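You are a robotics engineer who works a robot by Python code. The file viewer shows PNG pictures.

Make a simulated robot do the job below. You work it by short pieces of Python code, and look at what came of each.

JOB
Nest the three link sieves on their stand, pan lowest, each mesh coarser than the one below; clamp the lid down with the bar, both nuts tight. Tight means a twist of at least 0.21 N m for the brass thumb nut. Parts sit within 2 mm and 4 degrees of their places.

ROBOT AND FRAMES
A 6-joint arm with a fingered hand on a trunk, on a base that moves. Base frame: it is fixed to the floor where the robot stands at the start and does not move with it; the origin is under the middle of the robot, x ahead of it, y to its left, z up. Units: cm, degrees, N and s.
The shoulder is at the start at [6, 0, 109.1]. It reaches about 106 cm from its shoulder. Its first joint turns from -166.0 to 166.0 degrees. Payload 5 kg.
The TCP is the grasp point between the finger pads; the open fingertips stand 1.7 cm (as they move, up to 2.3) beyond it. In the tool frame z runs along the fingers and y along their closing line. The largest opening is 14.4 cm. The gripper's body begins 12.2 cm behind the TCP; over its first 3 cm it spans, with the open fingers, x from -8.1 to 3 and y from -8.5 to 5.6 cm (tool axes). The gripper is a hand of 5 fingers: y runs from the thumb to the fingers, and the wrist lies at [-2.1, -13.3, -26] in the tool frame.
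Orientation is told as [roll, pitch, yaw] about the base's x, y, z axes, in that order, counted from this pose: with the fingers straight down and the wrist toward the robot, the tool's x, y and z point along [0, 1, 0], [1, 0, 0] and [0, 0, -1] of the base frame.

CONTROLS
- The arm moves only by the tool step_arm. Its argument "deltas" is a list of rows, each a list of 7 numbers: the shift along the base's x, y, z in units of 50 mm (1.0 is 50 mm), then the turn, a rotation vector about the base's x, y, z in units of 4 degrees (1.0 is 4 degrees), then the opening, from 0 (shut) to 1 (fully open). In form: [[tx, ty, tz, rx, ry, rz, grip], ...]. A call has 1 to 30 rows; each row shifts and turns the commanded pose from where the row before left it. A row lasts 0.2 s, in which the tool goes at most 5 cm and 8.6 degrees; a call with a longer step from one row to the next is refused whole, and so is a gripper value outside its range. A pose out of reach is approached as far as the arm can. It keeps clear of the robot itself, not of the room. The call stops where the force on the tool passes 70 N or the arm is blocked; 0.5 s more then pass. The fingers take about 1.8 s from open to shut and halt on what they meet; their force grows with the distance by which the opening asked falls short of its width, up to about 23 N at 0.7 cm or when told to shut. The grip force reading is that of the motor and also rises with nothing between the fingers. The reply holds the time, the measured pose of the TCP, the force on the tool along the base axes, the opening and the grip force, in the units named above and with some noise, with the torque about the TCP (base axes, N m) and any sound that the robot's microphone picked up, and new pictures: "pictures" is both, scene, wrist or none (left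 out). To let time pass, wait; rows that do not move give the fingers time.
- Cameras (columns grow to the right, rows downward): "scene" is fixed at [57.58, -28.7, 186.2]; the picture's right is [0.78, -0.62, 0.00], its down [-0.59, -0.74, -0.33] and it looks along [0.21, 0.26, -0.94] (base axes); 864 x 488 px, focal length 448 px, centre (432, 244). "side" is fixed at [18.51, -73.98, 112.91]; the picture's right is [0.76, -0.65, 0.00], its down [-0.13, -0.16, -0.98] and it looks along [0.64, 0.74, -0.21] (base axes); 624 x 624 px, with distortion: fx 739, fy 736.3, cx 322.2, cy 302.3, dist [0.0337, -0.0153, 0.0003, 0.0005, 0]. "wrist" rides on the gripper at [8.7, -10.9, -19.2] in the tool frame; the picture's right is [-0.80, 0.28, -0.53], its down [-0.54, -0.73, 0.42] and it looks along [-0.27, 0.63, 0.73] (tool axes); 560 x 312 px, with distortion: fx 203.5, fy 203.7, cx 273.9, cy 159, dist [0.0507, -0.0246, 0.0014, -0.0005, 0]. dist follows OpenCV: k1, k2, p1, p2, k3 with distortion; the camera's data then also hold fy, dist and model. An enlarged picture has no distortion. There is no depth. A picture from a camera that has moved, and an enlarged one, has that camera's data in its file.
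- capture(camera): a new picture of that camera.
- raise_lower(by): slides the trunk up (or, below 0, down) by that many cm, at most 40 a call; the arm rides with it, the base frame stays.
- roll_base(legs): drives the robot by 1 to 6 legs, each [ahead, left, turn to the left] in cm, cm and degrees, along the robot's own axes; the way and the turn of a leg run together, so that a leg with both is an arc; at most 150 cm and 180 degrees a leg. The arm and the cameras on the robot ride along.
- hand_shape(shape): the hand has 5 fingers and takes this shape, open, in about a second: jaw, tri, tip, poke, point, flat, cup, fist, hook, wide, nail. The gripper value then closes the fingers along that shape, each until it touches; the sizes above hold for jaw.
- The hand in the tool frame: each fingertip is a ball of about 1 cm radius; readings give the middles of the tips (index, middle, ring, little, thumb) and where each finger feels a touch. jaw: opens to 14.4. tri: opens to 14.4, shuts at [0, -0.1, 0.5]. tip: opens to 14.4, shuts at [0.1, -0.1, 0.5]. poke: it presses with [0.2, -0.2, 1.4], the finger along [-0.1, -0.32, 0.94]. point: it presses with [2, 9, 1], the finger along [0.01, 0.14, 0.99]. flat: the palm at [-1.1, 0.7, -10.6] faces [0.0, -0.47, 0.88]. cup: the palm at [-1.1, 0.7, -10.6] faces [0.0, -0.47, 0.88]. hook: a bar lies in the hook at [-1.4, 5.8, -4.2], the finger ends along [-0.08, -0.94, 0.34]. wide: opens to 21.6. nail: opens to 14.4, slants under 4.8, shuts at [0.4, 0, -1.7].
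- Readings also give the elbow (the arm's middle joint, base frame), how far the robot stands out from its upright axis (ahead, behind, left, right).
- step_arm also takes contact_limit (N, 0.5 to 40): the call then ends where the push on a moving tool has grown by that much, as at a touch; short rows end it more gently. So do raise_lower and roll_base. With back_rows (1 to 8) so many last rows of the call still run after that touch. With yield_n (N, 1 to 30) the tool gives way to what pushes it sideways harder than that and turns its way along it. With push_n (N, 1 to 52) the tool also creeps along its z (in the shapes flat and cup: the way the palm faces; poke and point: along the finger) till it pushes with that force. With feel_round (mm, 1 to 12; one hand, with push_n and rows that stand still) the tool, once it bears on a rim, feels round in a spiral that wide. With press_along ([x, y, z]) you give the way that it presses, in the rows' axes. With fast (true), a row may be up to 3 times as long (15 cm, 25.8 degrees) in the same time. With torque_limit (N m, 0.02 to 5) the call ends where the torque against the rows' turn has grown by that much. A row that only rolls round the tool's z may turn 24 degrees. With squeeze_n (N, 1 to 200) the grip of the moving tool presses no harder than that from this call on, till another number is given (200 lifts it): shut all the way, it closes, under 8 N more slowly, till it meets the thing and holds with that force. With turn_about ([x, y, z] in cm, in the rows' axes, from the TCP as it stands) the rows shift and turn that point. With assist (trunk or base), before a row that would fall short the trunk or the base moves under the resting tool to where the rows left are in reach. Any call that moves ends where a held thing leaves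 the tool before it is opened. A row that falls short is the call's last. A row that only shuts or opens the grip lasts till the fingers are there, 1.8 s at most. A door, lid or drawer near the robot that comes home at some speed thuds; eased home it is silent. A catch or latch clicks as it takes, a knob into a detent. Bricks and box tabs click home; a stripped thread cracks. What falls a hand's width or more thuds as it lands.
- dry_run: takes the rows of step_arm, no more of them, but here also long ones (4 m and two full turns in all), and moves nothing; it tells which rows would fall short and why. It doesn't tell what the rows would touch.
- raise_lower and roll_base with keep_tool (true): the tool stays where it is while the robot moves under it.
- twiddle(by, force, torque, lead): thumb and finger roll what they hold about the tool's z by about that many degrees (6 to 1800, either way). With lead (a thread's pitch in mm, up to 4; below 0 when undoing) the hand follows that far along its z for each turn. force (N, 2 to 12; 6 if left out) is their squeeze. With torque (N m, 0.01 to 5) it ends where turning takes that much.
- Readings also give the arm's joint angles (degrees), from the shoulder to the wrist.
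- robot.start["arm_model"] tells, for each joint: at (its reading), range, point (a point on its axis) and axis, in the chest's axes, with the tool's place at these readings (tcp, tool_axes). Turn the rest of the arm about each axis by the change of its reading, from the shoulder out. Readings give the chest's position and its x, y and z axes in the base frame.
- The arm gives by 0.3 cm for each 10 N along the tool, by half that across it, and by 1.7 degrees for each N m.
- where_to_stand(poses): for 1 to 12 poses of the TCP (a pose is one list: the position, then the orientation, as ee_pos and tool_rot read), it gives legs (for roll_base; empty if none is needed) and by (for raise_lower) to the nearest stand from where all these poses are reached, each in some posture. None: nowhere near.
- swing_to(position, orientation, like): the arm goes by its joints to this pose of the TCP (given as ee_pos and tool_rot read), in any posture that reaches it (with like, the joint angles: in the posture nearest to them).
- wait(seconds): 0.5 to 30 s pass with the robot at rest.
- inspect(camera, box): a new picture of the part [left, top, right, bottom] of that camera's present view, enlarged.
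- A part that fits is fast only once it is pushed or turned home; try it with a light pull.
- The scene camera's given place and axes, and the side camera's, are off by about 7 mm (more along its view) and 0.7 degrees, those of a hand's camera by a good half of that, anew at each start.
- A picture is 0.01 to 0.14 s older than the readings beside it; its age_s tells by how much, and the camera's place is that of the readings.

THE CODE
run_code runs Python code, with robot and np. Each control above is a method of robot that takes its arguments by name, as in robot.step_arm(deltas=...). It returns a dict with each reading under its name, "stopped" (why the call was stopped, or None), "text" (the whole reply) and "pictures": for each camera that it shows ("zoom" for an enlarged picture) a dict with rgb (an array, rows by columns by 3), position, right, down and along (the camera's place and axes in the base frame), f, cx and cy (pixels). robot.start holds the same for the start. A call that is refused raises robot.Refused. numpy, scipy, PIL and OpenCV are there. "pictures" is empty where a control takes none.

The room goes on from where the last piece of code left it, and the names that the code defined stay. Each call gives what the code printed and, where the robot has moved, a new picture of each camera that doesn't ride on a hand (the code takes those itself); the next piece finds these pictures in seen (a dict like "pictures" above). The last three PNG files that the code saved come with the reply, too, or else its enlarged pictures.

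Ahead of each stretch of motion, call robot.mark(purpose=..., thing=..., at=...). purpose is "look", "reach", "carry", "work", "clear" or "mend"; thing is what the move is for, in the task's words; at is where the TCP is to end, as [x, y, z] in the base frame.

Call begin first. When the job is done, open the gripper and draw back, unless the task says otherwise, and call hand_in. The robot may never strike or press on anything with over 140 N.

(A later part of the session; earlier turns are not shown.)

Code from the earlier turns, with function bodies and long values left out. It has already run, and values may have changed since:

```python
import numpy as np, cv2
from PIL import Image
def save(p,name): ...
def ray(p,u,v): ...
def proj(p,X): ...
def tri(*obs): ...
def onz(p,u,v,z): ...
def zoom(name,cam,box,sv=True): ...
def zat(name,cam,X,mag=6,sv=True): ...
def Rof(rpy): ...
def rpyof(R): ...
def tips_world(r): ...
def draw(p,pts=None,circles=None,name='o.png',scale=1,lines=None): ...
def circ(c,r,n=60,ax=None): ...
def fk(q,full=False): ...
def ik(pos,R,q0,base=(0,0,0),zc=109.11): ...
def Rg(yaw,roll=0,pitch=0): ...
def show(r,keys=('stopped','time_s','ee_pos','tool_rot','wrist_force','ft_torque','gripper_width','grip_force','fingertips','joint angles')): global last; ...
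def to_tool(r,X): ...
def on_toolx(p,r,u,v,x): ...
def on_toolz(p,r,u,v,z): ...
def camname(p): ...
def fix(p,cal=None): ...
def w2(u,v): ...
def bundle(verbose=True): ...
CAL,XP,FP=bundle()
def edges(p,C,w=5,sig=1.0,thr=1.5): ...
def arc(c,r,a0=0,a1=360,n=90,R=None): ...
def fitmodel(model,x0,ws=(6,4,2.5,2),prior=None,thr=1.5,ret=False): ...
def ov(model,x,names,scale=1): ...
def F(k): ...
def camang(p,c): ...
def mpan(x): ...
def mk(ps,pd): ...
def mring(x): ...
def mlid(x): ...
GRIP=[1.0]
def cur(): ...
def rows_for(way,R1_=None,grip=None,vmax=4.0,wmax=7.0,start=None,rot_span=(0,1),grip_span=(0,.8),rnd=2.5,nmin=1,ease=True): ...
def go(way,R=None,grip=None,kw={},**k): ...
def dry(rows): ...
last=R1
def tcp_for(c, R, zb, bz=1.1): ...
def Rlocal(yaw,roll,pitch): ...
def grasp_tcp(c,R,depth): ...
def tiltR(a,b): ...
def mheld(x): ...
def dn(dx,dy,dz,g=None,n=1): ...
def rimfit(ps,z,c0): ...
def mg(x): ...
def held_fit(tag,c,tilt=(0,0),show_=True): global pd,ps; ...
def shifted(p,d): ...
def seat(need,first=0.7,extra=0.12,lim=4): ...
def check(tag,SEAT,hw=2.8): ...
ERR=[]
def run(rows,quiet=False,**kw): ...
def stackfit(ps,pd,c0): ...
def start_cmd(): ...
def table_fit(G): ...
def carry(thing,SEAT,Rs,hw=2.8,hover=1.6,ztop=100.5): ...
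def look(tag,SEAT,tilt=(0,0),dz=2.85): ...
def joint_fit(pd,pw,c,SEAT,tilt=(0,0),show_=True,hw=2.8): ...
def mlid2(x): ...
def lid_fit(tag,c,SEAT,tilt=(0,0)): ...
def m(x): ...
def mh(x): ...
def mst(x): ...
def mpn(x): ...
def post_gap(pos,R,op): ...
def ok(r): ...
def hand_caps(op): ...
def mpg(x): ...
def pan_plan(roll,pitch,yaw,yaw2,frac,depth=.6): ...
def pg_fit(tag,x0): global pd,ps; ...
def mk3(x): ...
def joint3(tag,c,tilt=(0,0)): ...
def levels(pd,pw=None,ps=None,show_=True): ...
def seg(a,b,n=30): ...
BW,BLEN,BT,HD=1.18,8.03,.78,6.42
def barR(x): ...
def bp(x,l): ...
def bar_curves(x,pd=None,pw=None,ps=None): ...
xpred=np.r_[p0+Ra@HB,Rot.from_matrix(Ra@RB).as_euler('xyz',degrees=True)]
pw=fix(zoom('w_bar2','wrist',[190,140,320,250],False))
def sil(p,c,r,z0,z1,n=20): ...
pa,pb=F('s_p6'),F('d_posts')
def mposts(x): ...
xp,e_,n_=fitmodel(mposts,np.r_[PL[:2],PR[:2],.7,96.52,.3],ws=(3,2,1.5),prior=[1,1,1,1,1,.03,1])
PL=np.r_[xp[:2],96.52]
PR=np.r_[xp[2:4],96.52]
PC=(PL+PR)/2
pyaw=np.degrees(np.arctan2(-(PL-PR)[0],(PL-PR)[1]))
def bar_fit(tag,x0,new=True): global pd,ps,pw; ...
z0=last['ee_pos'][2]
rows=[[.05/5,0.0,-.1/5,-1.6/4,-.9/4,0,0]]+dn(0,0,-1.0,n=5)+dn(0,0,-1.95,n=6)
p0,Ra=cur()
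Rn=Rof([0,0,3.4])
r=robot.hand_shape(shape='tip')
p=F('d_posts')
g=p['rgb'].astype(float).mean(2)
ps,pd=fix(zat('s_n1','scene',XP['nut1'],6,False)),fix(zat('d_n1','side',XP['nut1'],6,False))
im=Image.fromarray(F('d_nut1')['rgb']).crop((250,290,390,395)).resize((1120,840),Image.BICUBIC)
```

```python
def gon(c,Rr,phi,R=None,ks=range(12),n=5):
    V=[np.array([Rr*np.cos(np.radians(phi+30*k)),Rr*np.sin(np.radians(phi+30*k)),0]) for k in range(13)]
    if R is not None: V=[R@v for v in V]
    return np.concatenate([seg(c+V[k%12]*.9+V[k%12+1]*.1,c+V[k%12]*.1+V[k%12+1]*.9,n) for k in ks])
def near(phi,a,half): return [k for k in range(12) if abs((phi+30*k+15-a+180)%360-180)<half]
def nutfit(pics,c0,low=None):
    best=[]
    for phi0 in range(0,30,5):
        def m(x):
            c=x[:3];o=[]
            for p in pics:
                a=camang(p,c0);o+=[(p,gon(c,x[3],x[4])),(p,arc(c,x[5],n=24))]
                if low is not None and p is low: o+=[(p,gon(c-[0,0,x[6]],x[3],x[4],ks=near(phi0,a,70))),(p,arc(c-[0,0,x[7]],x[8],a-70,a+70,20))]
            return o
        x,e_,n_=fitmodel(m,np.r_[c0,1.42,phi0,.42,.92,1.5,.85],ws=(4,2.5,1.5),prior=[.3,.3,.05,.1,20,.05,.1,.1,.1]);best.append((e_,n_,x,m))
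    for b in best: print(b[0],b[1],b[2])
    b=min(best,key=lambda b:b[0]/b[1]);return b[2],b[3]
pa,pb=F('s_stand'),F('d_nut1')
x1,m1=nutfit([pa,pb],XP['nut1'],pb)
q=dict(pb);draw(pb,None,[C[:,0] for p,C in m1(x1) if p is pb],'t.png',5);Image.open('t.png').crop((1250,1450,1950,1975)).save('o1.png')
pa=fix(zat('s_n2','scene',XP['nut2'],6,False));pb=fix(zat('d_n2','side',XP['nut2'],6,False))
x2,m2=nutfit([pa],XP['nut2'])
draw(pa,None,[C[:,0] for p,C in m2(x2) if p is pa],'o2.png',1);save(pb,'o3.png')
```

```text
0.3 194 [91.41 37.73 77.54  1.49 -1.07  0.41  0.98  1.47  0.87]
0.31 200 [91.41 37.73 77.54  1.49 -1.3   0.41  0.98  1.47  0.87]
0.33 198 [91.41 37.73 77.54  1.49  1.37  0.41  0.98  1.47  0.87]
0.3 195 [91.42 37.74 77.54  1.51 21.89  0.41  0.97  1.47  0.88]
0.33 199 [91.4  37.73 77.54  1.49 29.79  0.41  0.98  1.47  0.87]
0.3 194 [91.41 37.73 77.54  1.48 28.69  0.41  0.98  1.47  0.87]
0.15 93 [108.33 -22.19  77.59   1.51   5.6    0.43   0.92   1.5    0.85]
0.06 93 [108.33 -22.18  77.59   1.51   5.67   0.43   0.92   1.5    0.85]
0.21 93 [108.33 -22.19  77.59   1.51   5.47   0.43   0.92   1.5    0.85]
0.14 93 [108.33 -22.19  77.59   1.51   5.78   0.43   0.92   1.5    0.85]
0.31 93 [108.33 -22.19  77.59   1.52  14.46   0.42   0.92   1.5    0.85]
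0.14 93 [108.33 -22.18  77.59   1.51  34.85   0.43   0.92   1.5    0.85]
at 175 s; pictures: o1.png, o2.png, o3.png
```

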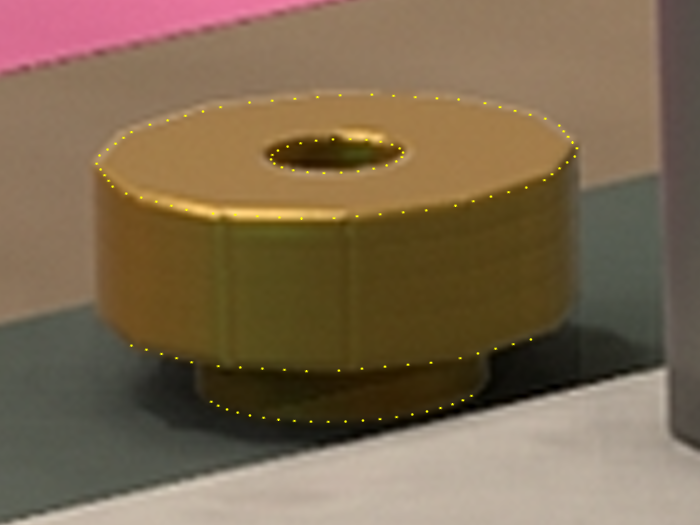

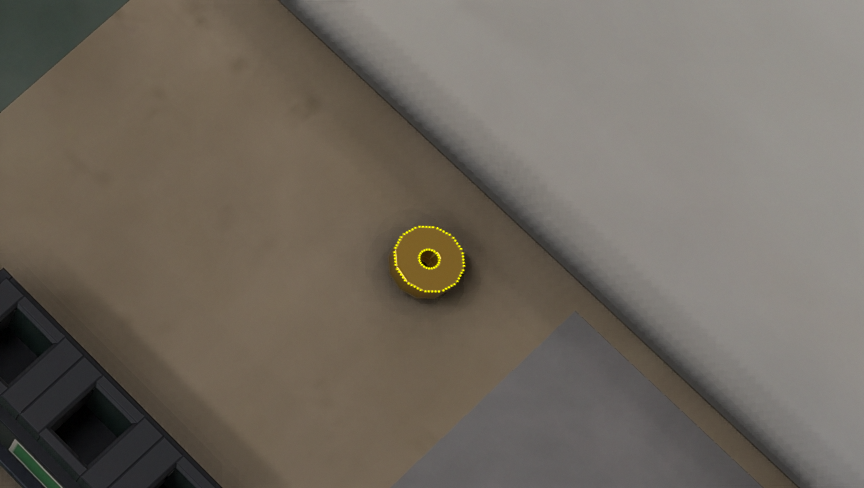

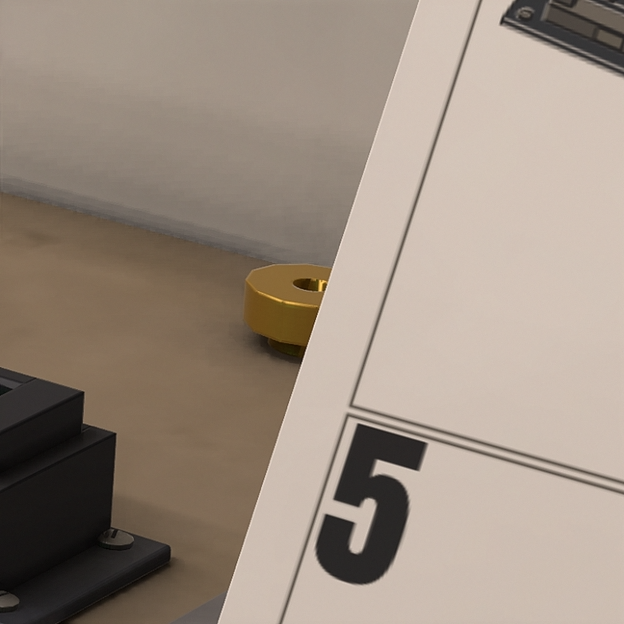

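```python
wa,wb=onz(pa,280,0,76.05),onz(pa,797,487,76.05);wd=(wa-wb)[:2]/np.linalg.norm((wa-wb)[:2]);WN=np.array([wd[1],-wd[0]]);print('wall',wa,wb,WN,'nut2 to wall',(wa-x2[:3])[:2]@WN)
N1=x1[:3].copy();N2=np.r_[x2[:2],77.55]
Rn=Rof([0,0,13.8]);tp=np.array([N1[0],N1[1],77.75])+Rn@[-.03,.08,0]
robot.mark(purpose='reach',thing='left brass thumb nut',at=tp.round(2).tolist())
ERR[:]=[np.array([.06,.08,0.])];p0,Ra=start_cmd()
rows=rows_for([[tp[0]-.5,tp[1]-1.5,100],tp+[0,0,13],tp+[0,0,2.2]],Rn,.29,start=(p0,Ra),rnd=4,vmax=3.8,rot_span=(0,.6),grip_span=(0,.55))
print(p0+np.cumsum(np.array(rows)[:,:3]*5,0))
t=robot.dry_run(deltas=rows)['text'];assert 'every row is in reach' in t,t
r=ok(run(rows));print(r['fingertips'])
T=tips_world(r)
p=fix(zoom('w_n1','wrist',[220,165,320,245],False)); draw(p,T[[0,4]],[circ(N1,1.5,24)],'o3.png',2)
p=fix(zat('d_n1b','side',N1+[0,0,2],6,False)); draw(p,T[[0,4]],[circ(t,0.9,30,t-p['position']) for t in T[[0,4]]],'o1.png',1)
```

```text
wall [112.43  -9.12  76.05] [114.07 -39.    76.05] [1.   0.05] nut2 to wall 4.811036361570157
[[85.75 18.12 99.81]
 [86.53 20.81 99.84]
 [87.51 24.17 99.88]
 [88.48 27.53 99.91]
 [89.46 30.89 99.95]
 [90.43 34.22 99.69]
 [91.11 36.53 97.33]
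 [91.34 37.21 93.91]
 [91.46 37.59 90.44]
 [91.51 37.73 86.95]
 [91.51 37.73 83.45]
 [91.51 37.73 81.12]
 [91.51 37.73 79.95]]
{'stopped': None, 'time_s': 178.2, 'ee_pos': [91.64, 37.91, 80.06], 'tool_rot': [-0.1, -0.2, 13.4], 'wrist_force': [-0.2, -0.2, 0.4], 'ft_torque': [0.01, 0.02, -0.02], 'gripper_width': 4.22, 'grip_force': 0.1}
  >> ["joints allow a turn about the tool's z of: [70.0, -90.0]"]
   err [0.19 0.26 0.11]
[[-0.04, 3.11, 0.61], [-1.23, -0.58, -6.7], [-3.43, -0.98, -7.75], [-5.14, -1.18, -8.8], [0.06, -3.18, 0.36]]
at 178 s; pictures: scene, side, o3.png, o1.png
```

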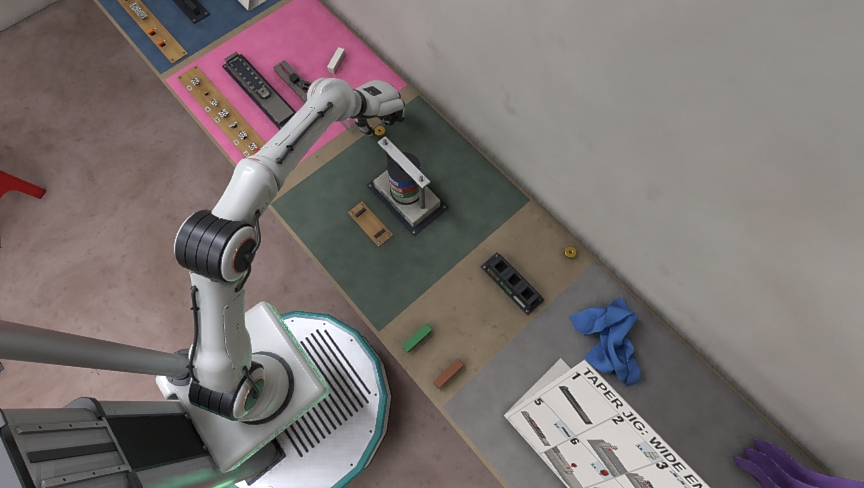

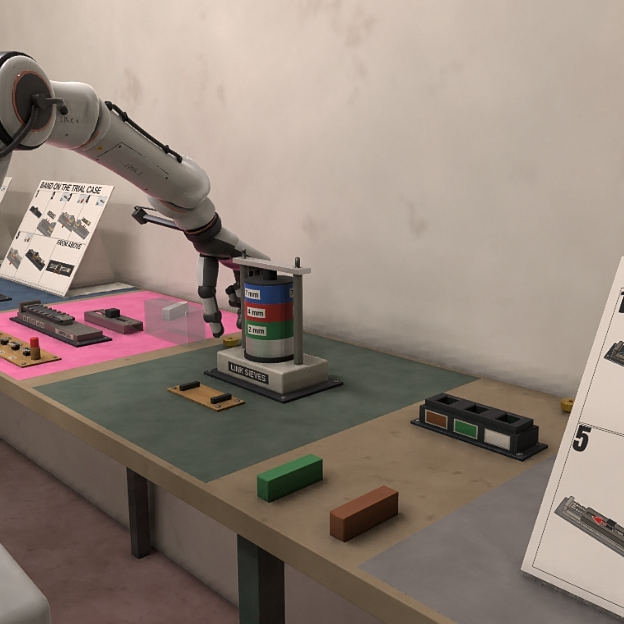

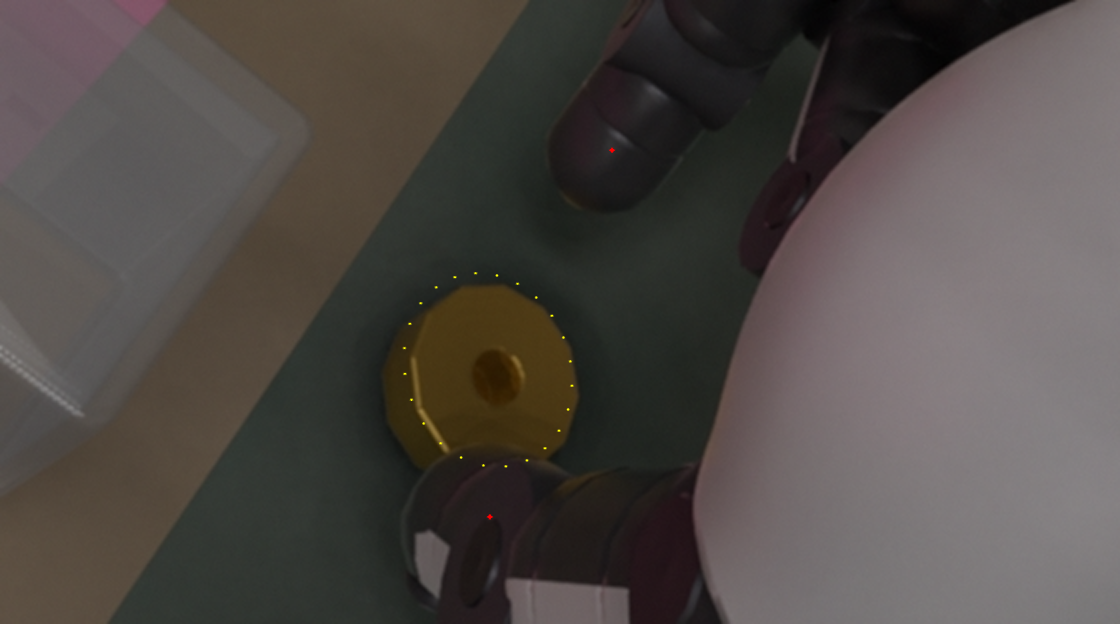

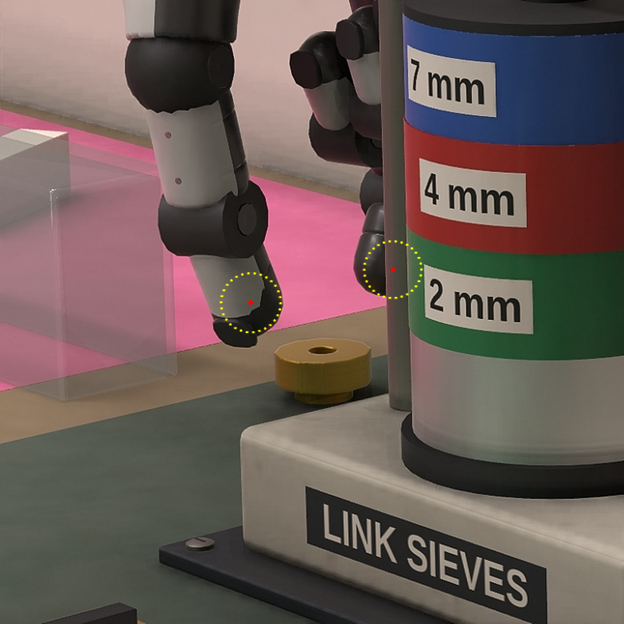

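```python
pw=F('w_n1')
c0=onz(pw,497/2-.25,378/2-.25,77.54)
m=lambda x:[(pw,gon(np.r_[x[:2],77.54],1.49,x[2],ks=[10,11,0,1,2,3,4,5])),(pw,arc(np.r_[x[:2],77.54],.42,n=24))]
x,e_,n_=fitmodel(m,np.r_[c0[:2],-1.2],ws=(3,2,1.5));print(c0,x,e_)
N1r=np.r_[x[:2],77.54]
tp=np.array([N1r[0],N1r[1],77.55])+Rn@[0,.05,0]
p0,Ra=start_cmd();print(p0,tp)
rows=rows_for([tp+[0,0,1.0]],None,.29,start=(p0,Ra),vmax=.8)+dn(0,0,-1.0,n=5)
r=run(rows,contact_limit=3);print(r['fingertips'])
p=fix(zoom('w_n2','wrist',[220,165,320,245],False)); draw(p,tips_world(r)[[0,4]],[circ(N1r,1.5,24)],'o3.png',2)
zat('d_n1c','side',N1+[0,0,2],6)
```

```text
[91.37 37.55 77.54] [91.37 37.58 -1.19] 0.49
[91.57 37.82 80.  ] [91.42 37.59 77.55]
{'stopped': "stopped in row 7: the force on the tool changed by as much as was asked; the commanded pose now lies on the row's line, as far along as the tool got", 'time_s': 180.5, 'ee_pos': [91.45, 37.56, 77.86], 'tool_rot': [0.0, -0.1, 13.4], 'wrist_force': [0.0, -0.7, 1.2], 'ft_torque': [0.02, 0.0, -0.02], 'gripper_width': 4.27, 'grip_force': 0.2}
  >> ['touch: [[0.44, 3.35, 1.79], -, -, -, [0.5, -3.68, 1.78]]', "joints allow a turn about the tool's z of: [80.0, -90.0]", "stopped in row 7: the force on the tool changed by as much as was asked; the commanded pose now lies on the row's line, as far along as the tool got"]
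[[-0.03, 3.09, 0.47], [-1.23, -0.58, -6.7], [-3.43, -0.98, -7.75], [-5.14, -1.18, -8.8], [0.06, -3.18, 0.36]]
at 181 s; pictures: scene, side, o3.png, d_n1c.png
```

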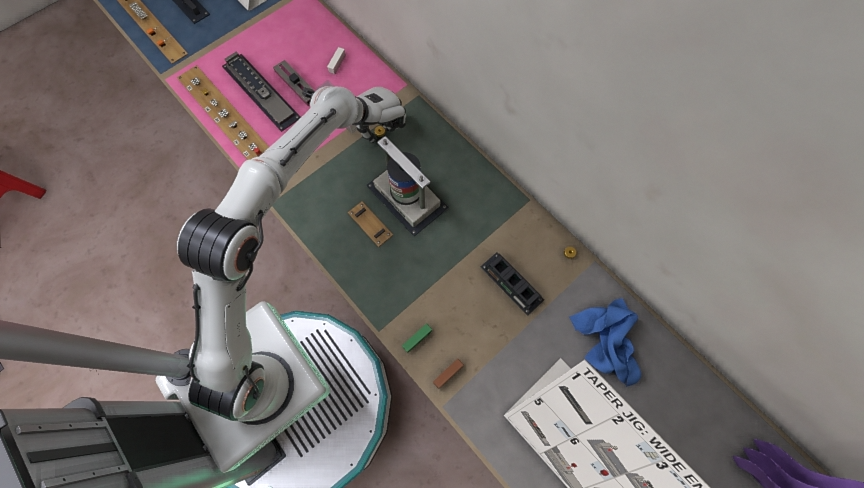

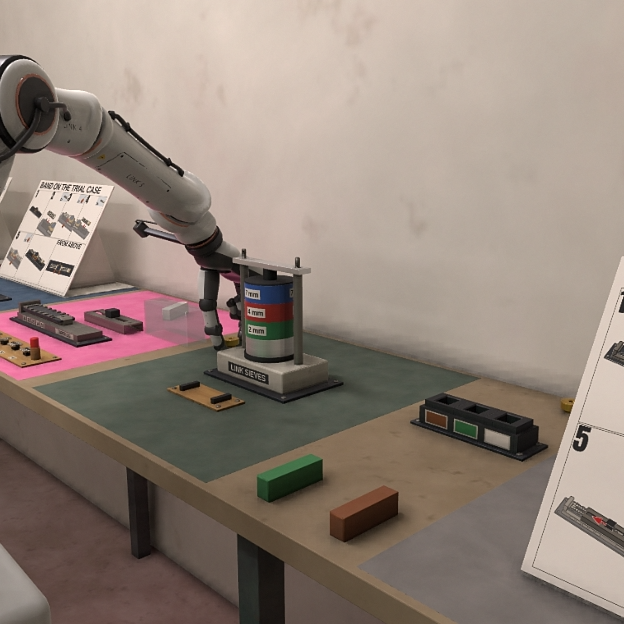

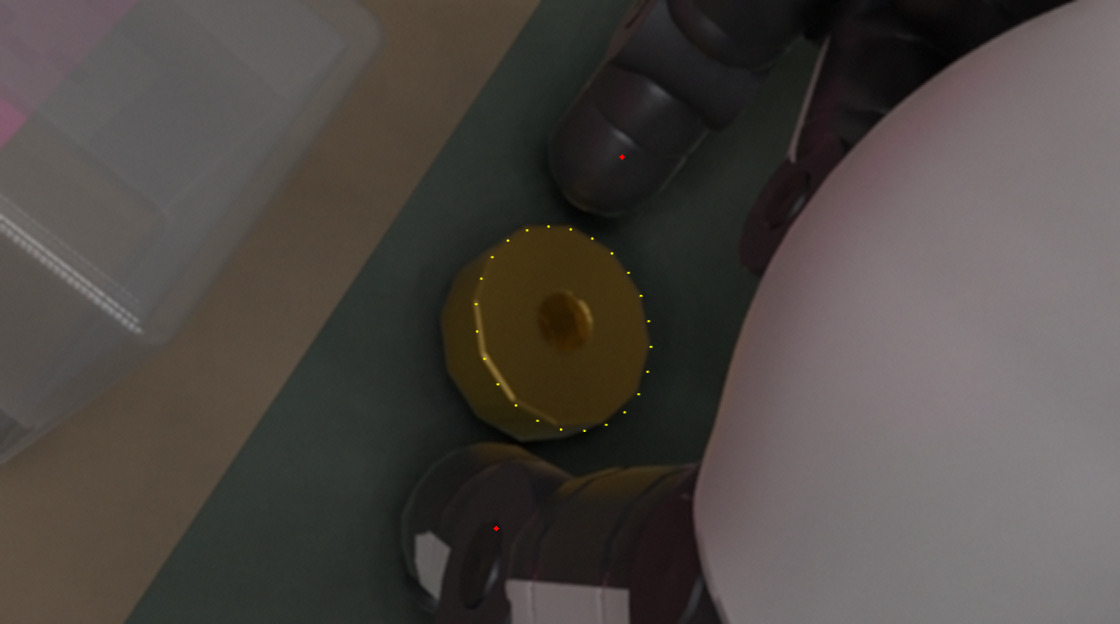

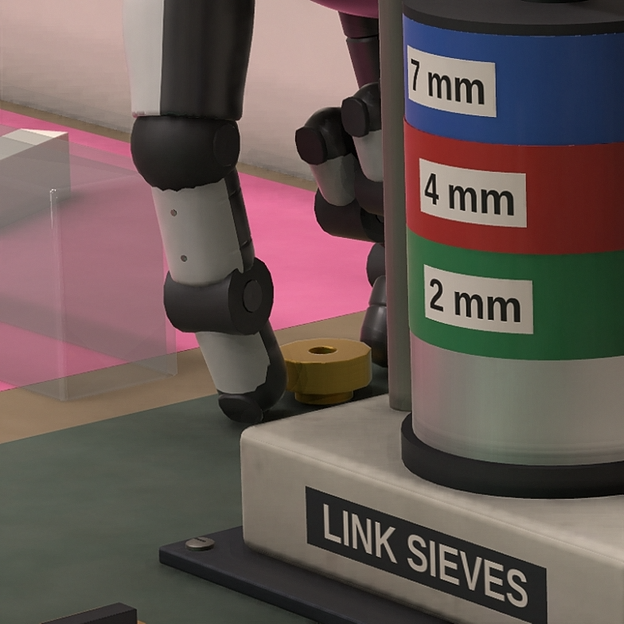

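```python
r=run([[0,0,0,0,0,0,0.0]]*2,squeeze_n=9,push_n=3);print(r['fingertips'])
assert 2.0<r['gripper_width']<3.3
robot.mark(purpose='carry',thing='left brass thumb nut',at=[round(PL[0],2),round(PL[1],2),98.2])
r=ok(run(dn(0,0,2.4,n=3)));print(r['fingertips'])
zoom('w_n3','wrist',[220,165,320,245]); zat('d_n1d','side',N1+[0,0,3],6)
```

```text
{'stopped': None, 'time_s': 181.8, 'ee_pos': [91.43, 37.57, 77.86], 'tool_rot': [0.0, -0.2, 13.4], 'wrist_force': [-0.1, 0.8, 2.3], 'ft_torque': [0.03, -0.01, 0.0], 'gripper_width': 2.61, 'grip_force': 8.6}
  >> ['mean force: [1.4, 0.06, 3.23]', 'touch: [[0.06, 1.57, 0.77], -, -, -, [-0.07, -1.78, 0.51]]', "joints allow a turn about the tool's z of: [80.0, -10.0]"]
[[-0.01, 2.24, 0.59], [-1.2, -0.62, -7.14], [-3.5, -0.97, -8.12], [-5.06, -1.04, -9.15], [0.02, -2.55, 0.39]]
{'stopped': None, 'time_s': 182.9, 'ee_pos': [91.39, 37.63, 80.1], 'tool_rot': [-0.1, -0.2, 13.4], 'wrist_force': [0.2, -0.2, -0.8], 'ft_torque': [-0.03, -0.02, 0.02], 'gripper_width': 2.54, 'grip_force': 8.7}
  >> ['touch: [[0.0, 1.52, 0.62], -, -, -, [-0.12, -1.46, 0.39]]', "joints allow a turn about the tool's z of: [70.0, -90.0]"]
   err [-0.04  0.06 -0.16]
[[-0.01, 2.24, 0.59], [-1.22, -0.38, -8.31], [-3.6, -0.7, -9.23], [-5.13, -0.81, -10.01], [0.02, -2.41, 0.41]]
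at 183 s; pictures: scene, side, w_n3.png, d_n1d.png
```

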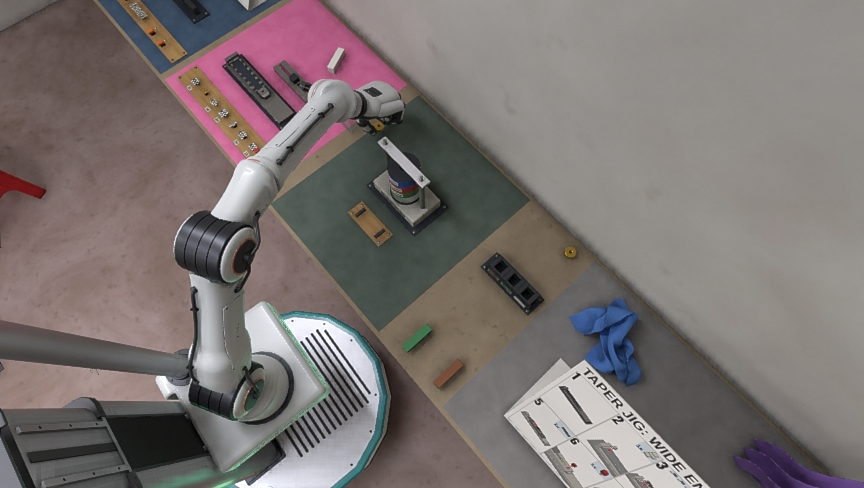

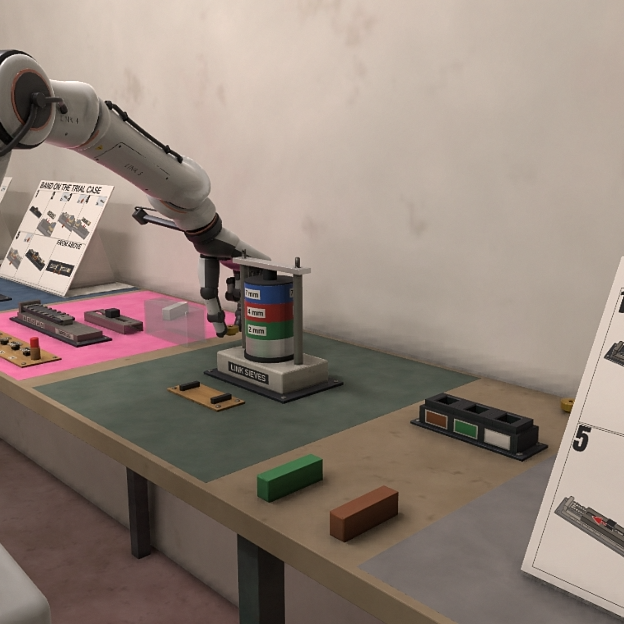

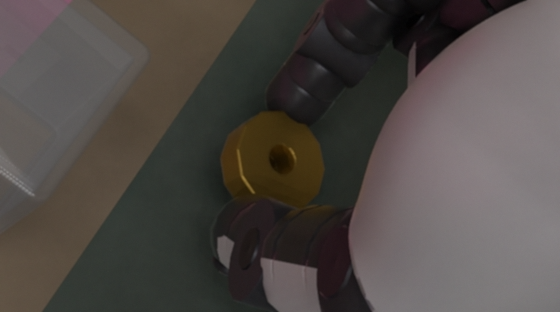

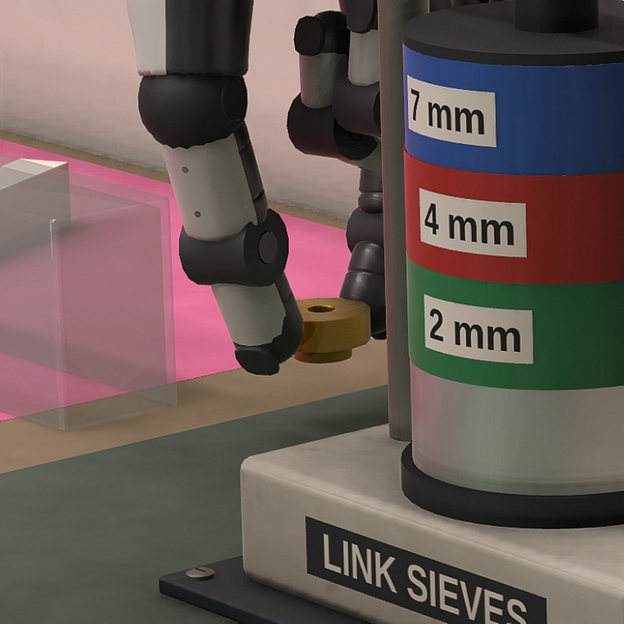

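```python
p0,Ra=cur();pw=F('w_n3')
c0=onz(pw,282,158,p0[2]-.35);HN=(c0-p0)@Ra;print(HN)
tgt=PL+[0,0,1.5+.7]-Ra@HN
p0,Ra=start_cmd();u=(p0-tgt)[:2];u=np.r_[u/np.linalg.norm(u),0]
rows=rows_for([p0+[0,0,8],tgt+u*13+[0,0,1.5],tgt+[0,0,1.5],tgt],None,0.0,start=(p0,Ra),rnd=3,vmax=3.2)
print(p0+np.cumsum(np.array(rows)[:,:3]*5,0))
t=robot.dry_run(deltas=rows)['text'];assert 'every row is in reach' in t,t
r=ok(run(rows))
def nut_pics(tag,P_):
    global pd,pw,ps
    pd=fix(zat('d_'+tag,'side',P_,6,False));pw=fix(zoom('w_'+tag,'wrist',[220,165,320,245],False));ps=fix(zat('s_'+tag,'scene',P_,6,False))
def crop(p,X,w,h,name,k=4,curves=None,gam=.8):
    u,v=proj(p,X)[0];q=dict(p);q['rgb']=(255*(p['rgb']/255.)**gam).astype(np.uint8);draw(q,None,curves,'t.png',k)
    Image.open('t.png').crop((int((u-w/2)*k),int((v-h/2)*k),int((u+w/2)*k),int((v+h/2)*k))).save(name)
nut_pics('n4',PL)
c=cur()[0]+cur()[1]@HN;print(c-PL)
crop(pd,PL+[0,0,.8],260,220,'o1.png');crop(ps,PL+[0,0,.8],220,160,'o2.png');draw(pw,None,None,'o3.png',2)
```

```text
[-0.02  0.05  0.35]
[[ 91.39  37.63  81.31]
 [ 91.39  37.63  83.73]
 [ 91.37  37.58  86.76]
 [ 91.22  37.26  89.76]
 [ 90.96  36.68  92.73]
 [ 90.69  36.08  95.68]
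 [ 90.37  35.38  98.6 ]
 [ 89.45  33.34 100.44]
 [ 88.2   30.59 100.57]
 [ 86.96  27.83 100.57]
 [ 85.71  25.07 100.54]
 [ 84.92  23.33 100.05]
 [ 84.88  23.23  99.07]]
{'stopped': None, 'time_s': 186.0, 'ee_pos': [84.78, 23.14, 98.86], 'tool_rot': [0.0, -0.2, 13.4], 'wrist_force': [0.3, 0.7, -0.6], 'ft_torque': [0.0, -0.04, -0.01], 'gripper_width': 2.54, 'grip_force': 9.0}
  >> ['touch: [[0.06, 1.48, 0.56], -, -, -, [-0.09, -1.46, 0.42]]', "joints allow a turn about the tool's z of: [100.0, -100.0]"]
   err [-0.14 -0.03 -0.37]
[-0.1  -0.09  1.99]
at 186 s; pictures: scene, side, o1.png, o2.png, o3.png
```

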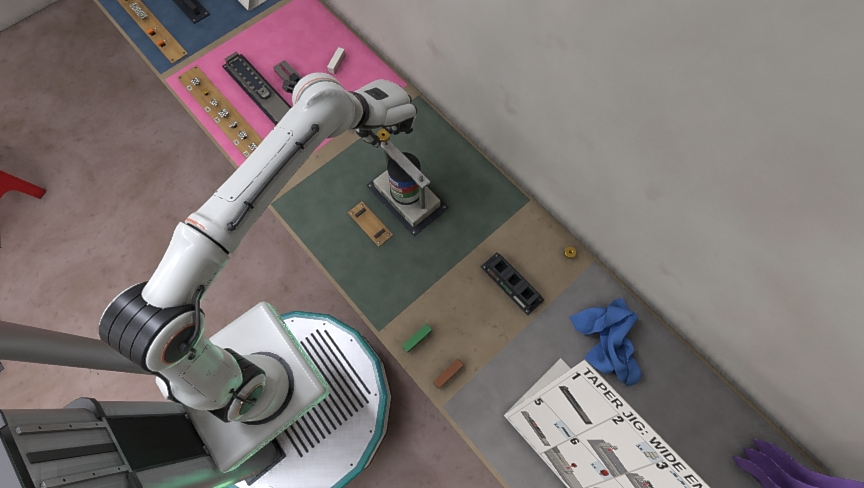

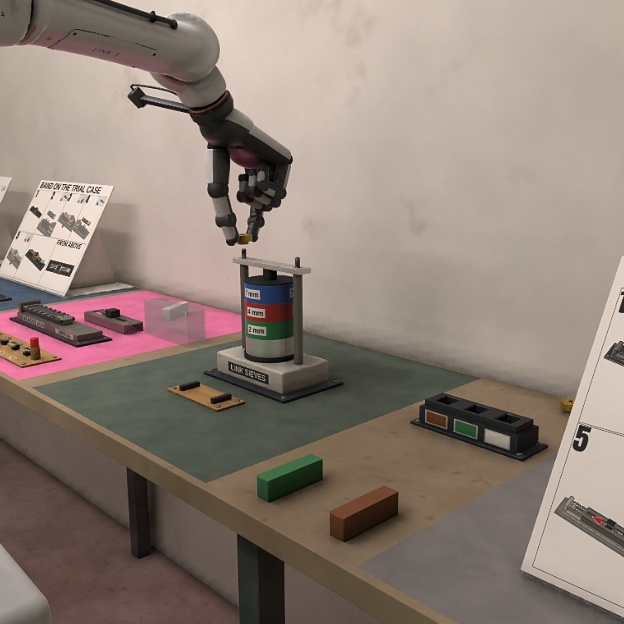

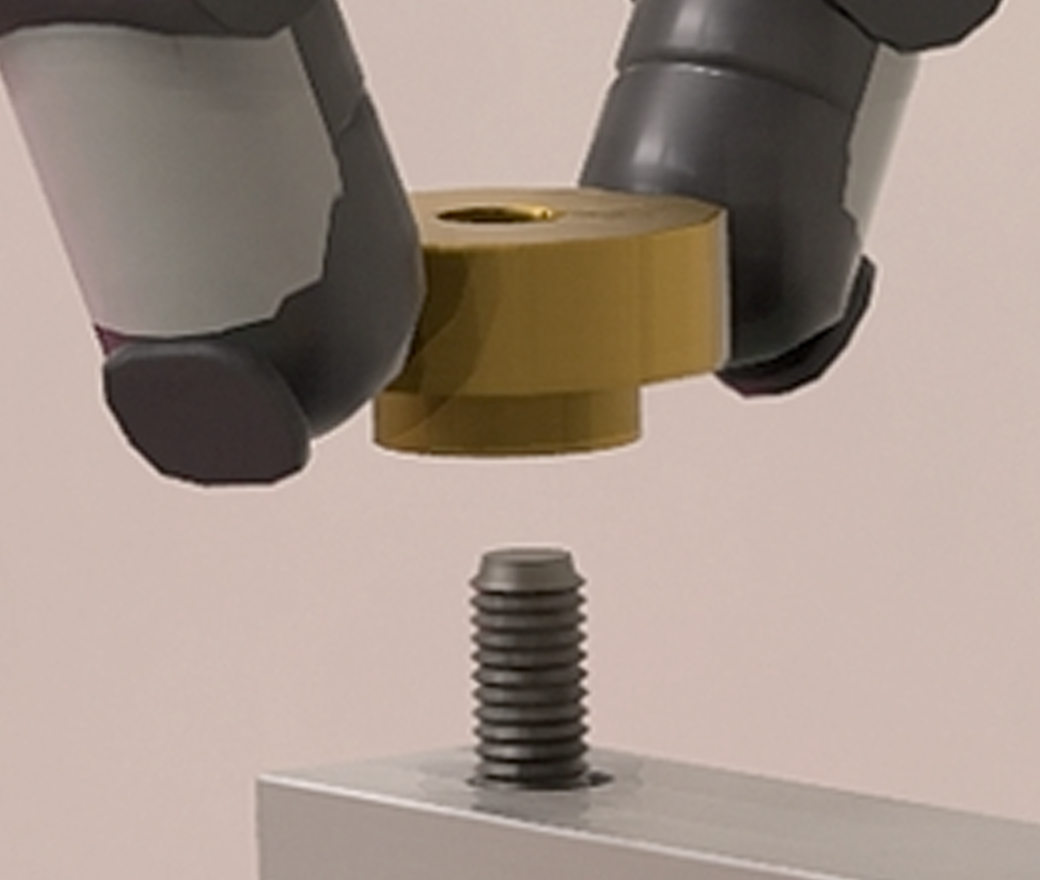

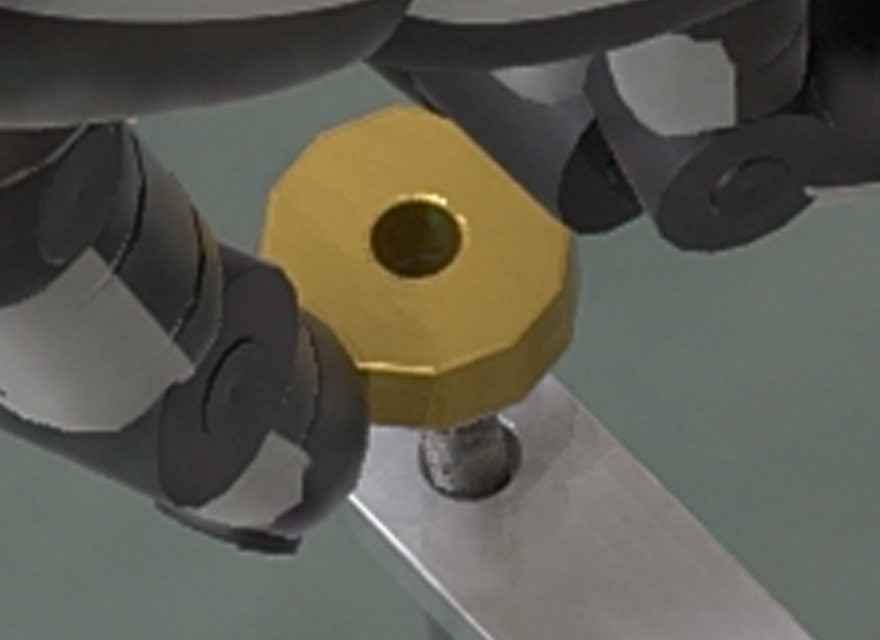

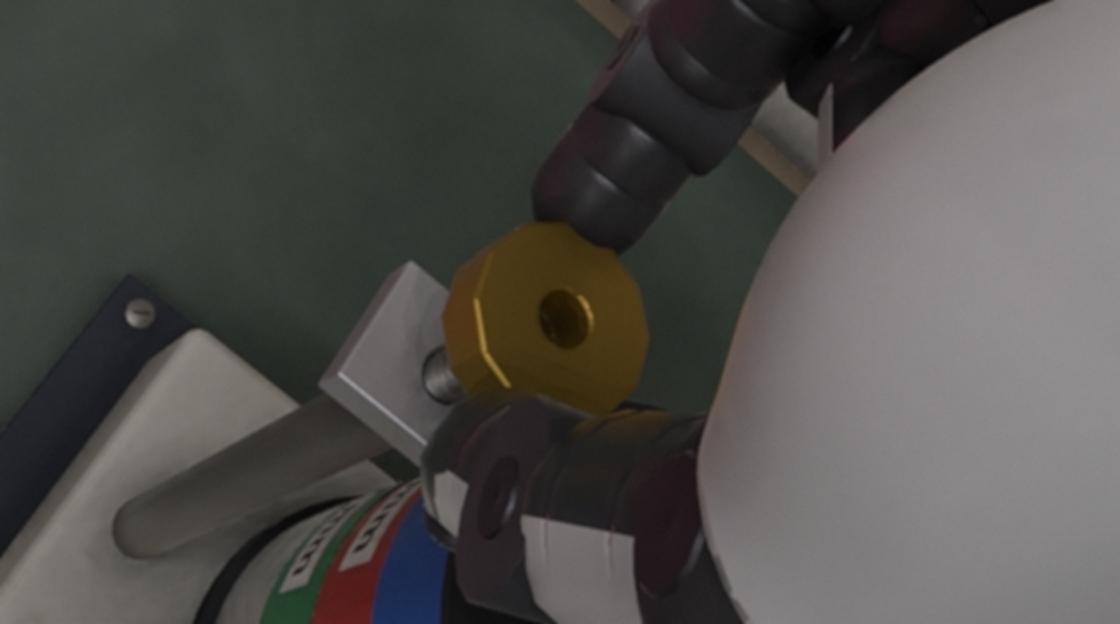

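```python
def nut_pose(P_,c0,phi,tilt=(0,0),scene=True,kw_=None,names=('o1.png','o2.png','o3.png')):
    ad=camang(pd,P_);as_=camang(ps,P_);aw=camang(pw,P_)
    def m(x):
        c=x[:3];R=tiltR(x[3],x[4]);ax=R[:,2];w=shifted(pw,np.r_[x[6:8],0])
        o=[(pd,arc(c,.42,n=24,R=R)),(pd,gon(c,1.49,x[5],R,ks=near(phi,ad+65,85))),(pd,gon(c-ax*.98,1.49,x[5],R,ks=near(phi,ad+30,50))),(pd,arc(c-ax*1.48,.87,ad-80,ad+80,24,R))]
        for s in (1,-1):
            t=np.radians(ad+s*89);e=c+.87*R@np.array([np.cos(t),np.sin(t),0]);o.append((pd,seg(e-ax*1.15,e-ax*1.42,8)))
        if scene: o+=[(ps,arc(c,.42,n=24,R=R)),(ps,gon(c,1.49,x[5],R,ks=near(phi,as_+100,130))),(ps,gon(c-ax*.98,1.49,x[5],R,ks=near(phi,as_+25,50)))]
        o+=[(w,arc(c,.42,n=24,R=R)),(w,gon(c,1.49,x[5],R,ks=near(phi,aw+200,100))),(w,gon(c-ax*.98,1.49,x[5],R,ks=near(phi,aw-15,50)))]+sil(w,P_,xp[4],82,91)
        return o
    x,e_,n_=fitmodel(m,np.r_[c0,tilt,phi,0,0],ws=(4,3,2,1.5),prior=[.3,.3,.3,3,3,8,.15,.15]);print('nut',x,e_,n_)
    b=x[:3]-tiltR(x[3],x[4])[:,2]*1.48;print('bore mouth - stud top',b-P_)
    M=m(x);w=M[-1][0]
    crop(pd,P_+[0,0,.8],260,220,names[0],curves=[C[:,0] for p,C in M if p is pd])
    if scene: crop(ps,P_+[0,0,.8],220,160,names[1],curves=[C[:,0] for p,C in M if p is ps])
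    draw(w,None,[C[:,0] for p,C in M if p is w],names[2],2)
    return x,b-P_
def uv_of(p,X,w,h,k,a,b): 
    u,v=proj(p,X)[0];return (int((u-w/2)*k)+a+.5)/k-.5,(int((v-h/2)*k)+b+.5)/k-.5
c0=tri((pd,*uv_of(pd,PL+[0,0,.8],260,220,4,497,214)),(ps,*uv_of(ps,PL+[0,0,.8],220,160,4,417,237)));print(c0)
xn,off=nut_pose(PL,c0[0],-1.2)
```

```text
(array([84.81, 23.24, 98.86]), [0.02, 0.02])
nut [84.81 23.23 98.84  0.37 -0.53  0.83  0.05  0.02] 0.27 294
bore mouth - stud top [-0.1   0.01  0.84]
at 186 s; pictures: o1.png, o2.png, o3.png
```

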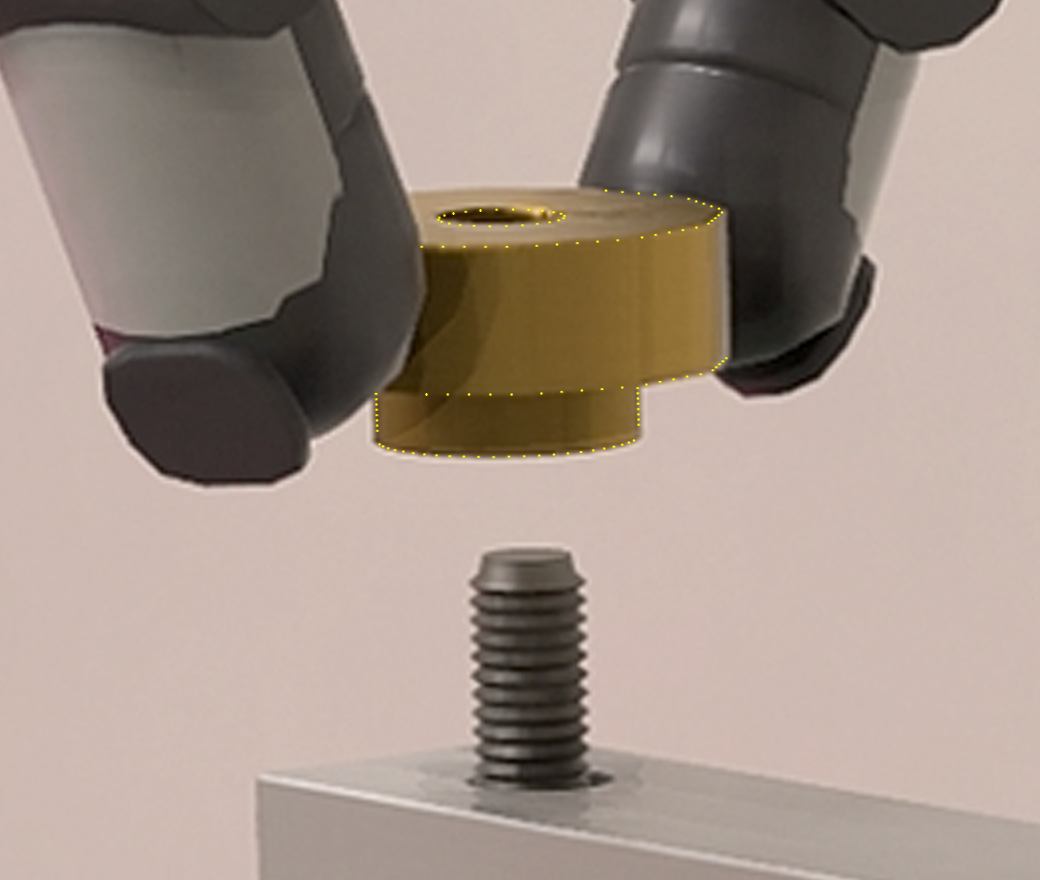

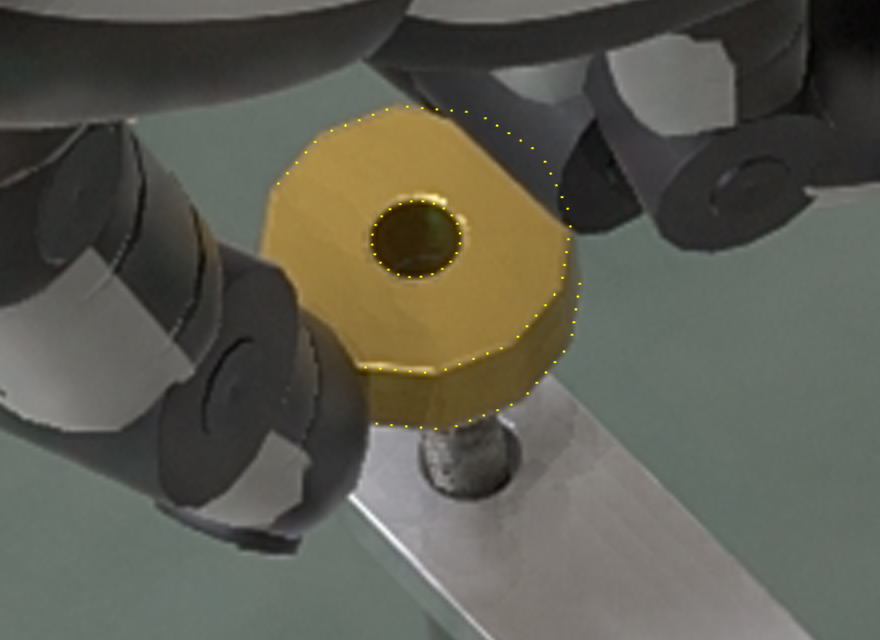

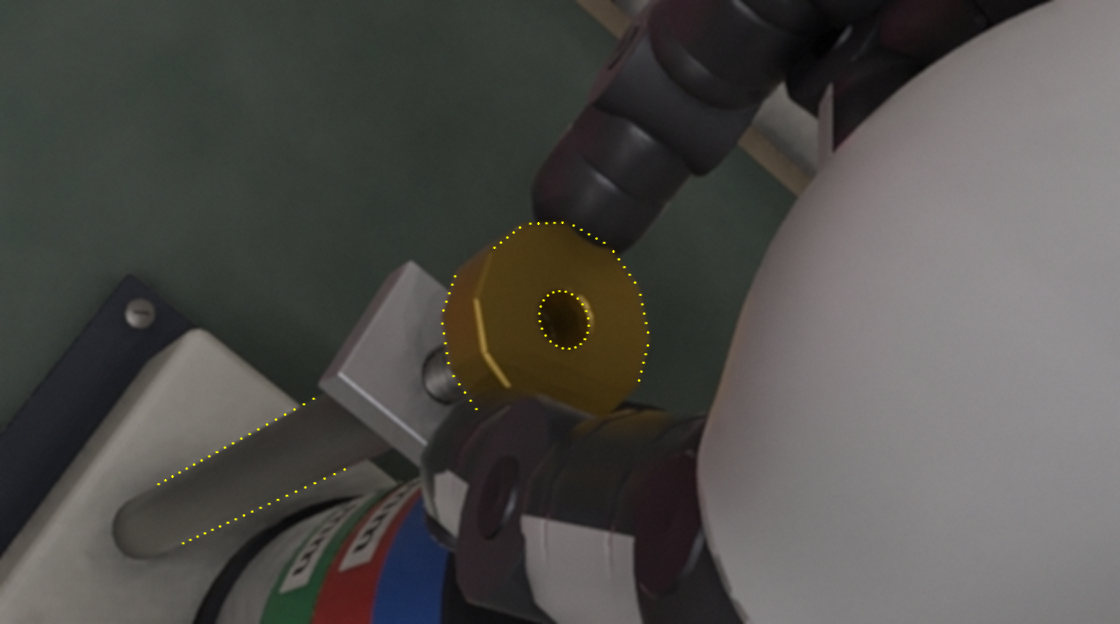

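```python
z0=last['ee_pos'][2]
r=run(dn(.05,-.03,-.3)+dn(0,0,-1.2,n=8),contact_limit=2.5);print('sank',z0-r['ee_pos'][2])
nut_pics('n5',PL)
xn,off=nut_pose(PL,xn[:3]+[.08,0,-(z0-r['ee_pos'][2])],xn[5])
```

```text
{'stopped': None, 'time_s': 188.2, 'ee_pos': [84.97, 23.17, 97.45], 'tool_rot': [0.0, -0.2, 13.4], 'wrist_force': [-0.9, -0.5, -1.1], 'ft_torque': [0.01, 0.02, -0.03], 'gripper_width': 2.54, 'grip_force': 9.0}
  >> ['touch: [[0.04, 1.49, 0.62], -, -, -, [-0.07, -1.53, 0.48]]', "joints allow a turn about the tool's z of: [100.0, -100.0]"]
   err [ 0.    0.03 -0.28]
sank 1.4099999999999966
nut [84.96 23.24 97.32  0.18 -0.58  0.94  0.01  0.01] 0.28 296
bore mouth - stud top [ 0.05  0.02 -0.68]
at 188 s; pictures: scene, side, o1.png, o2.png, o3.png
```

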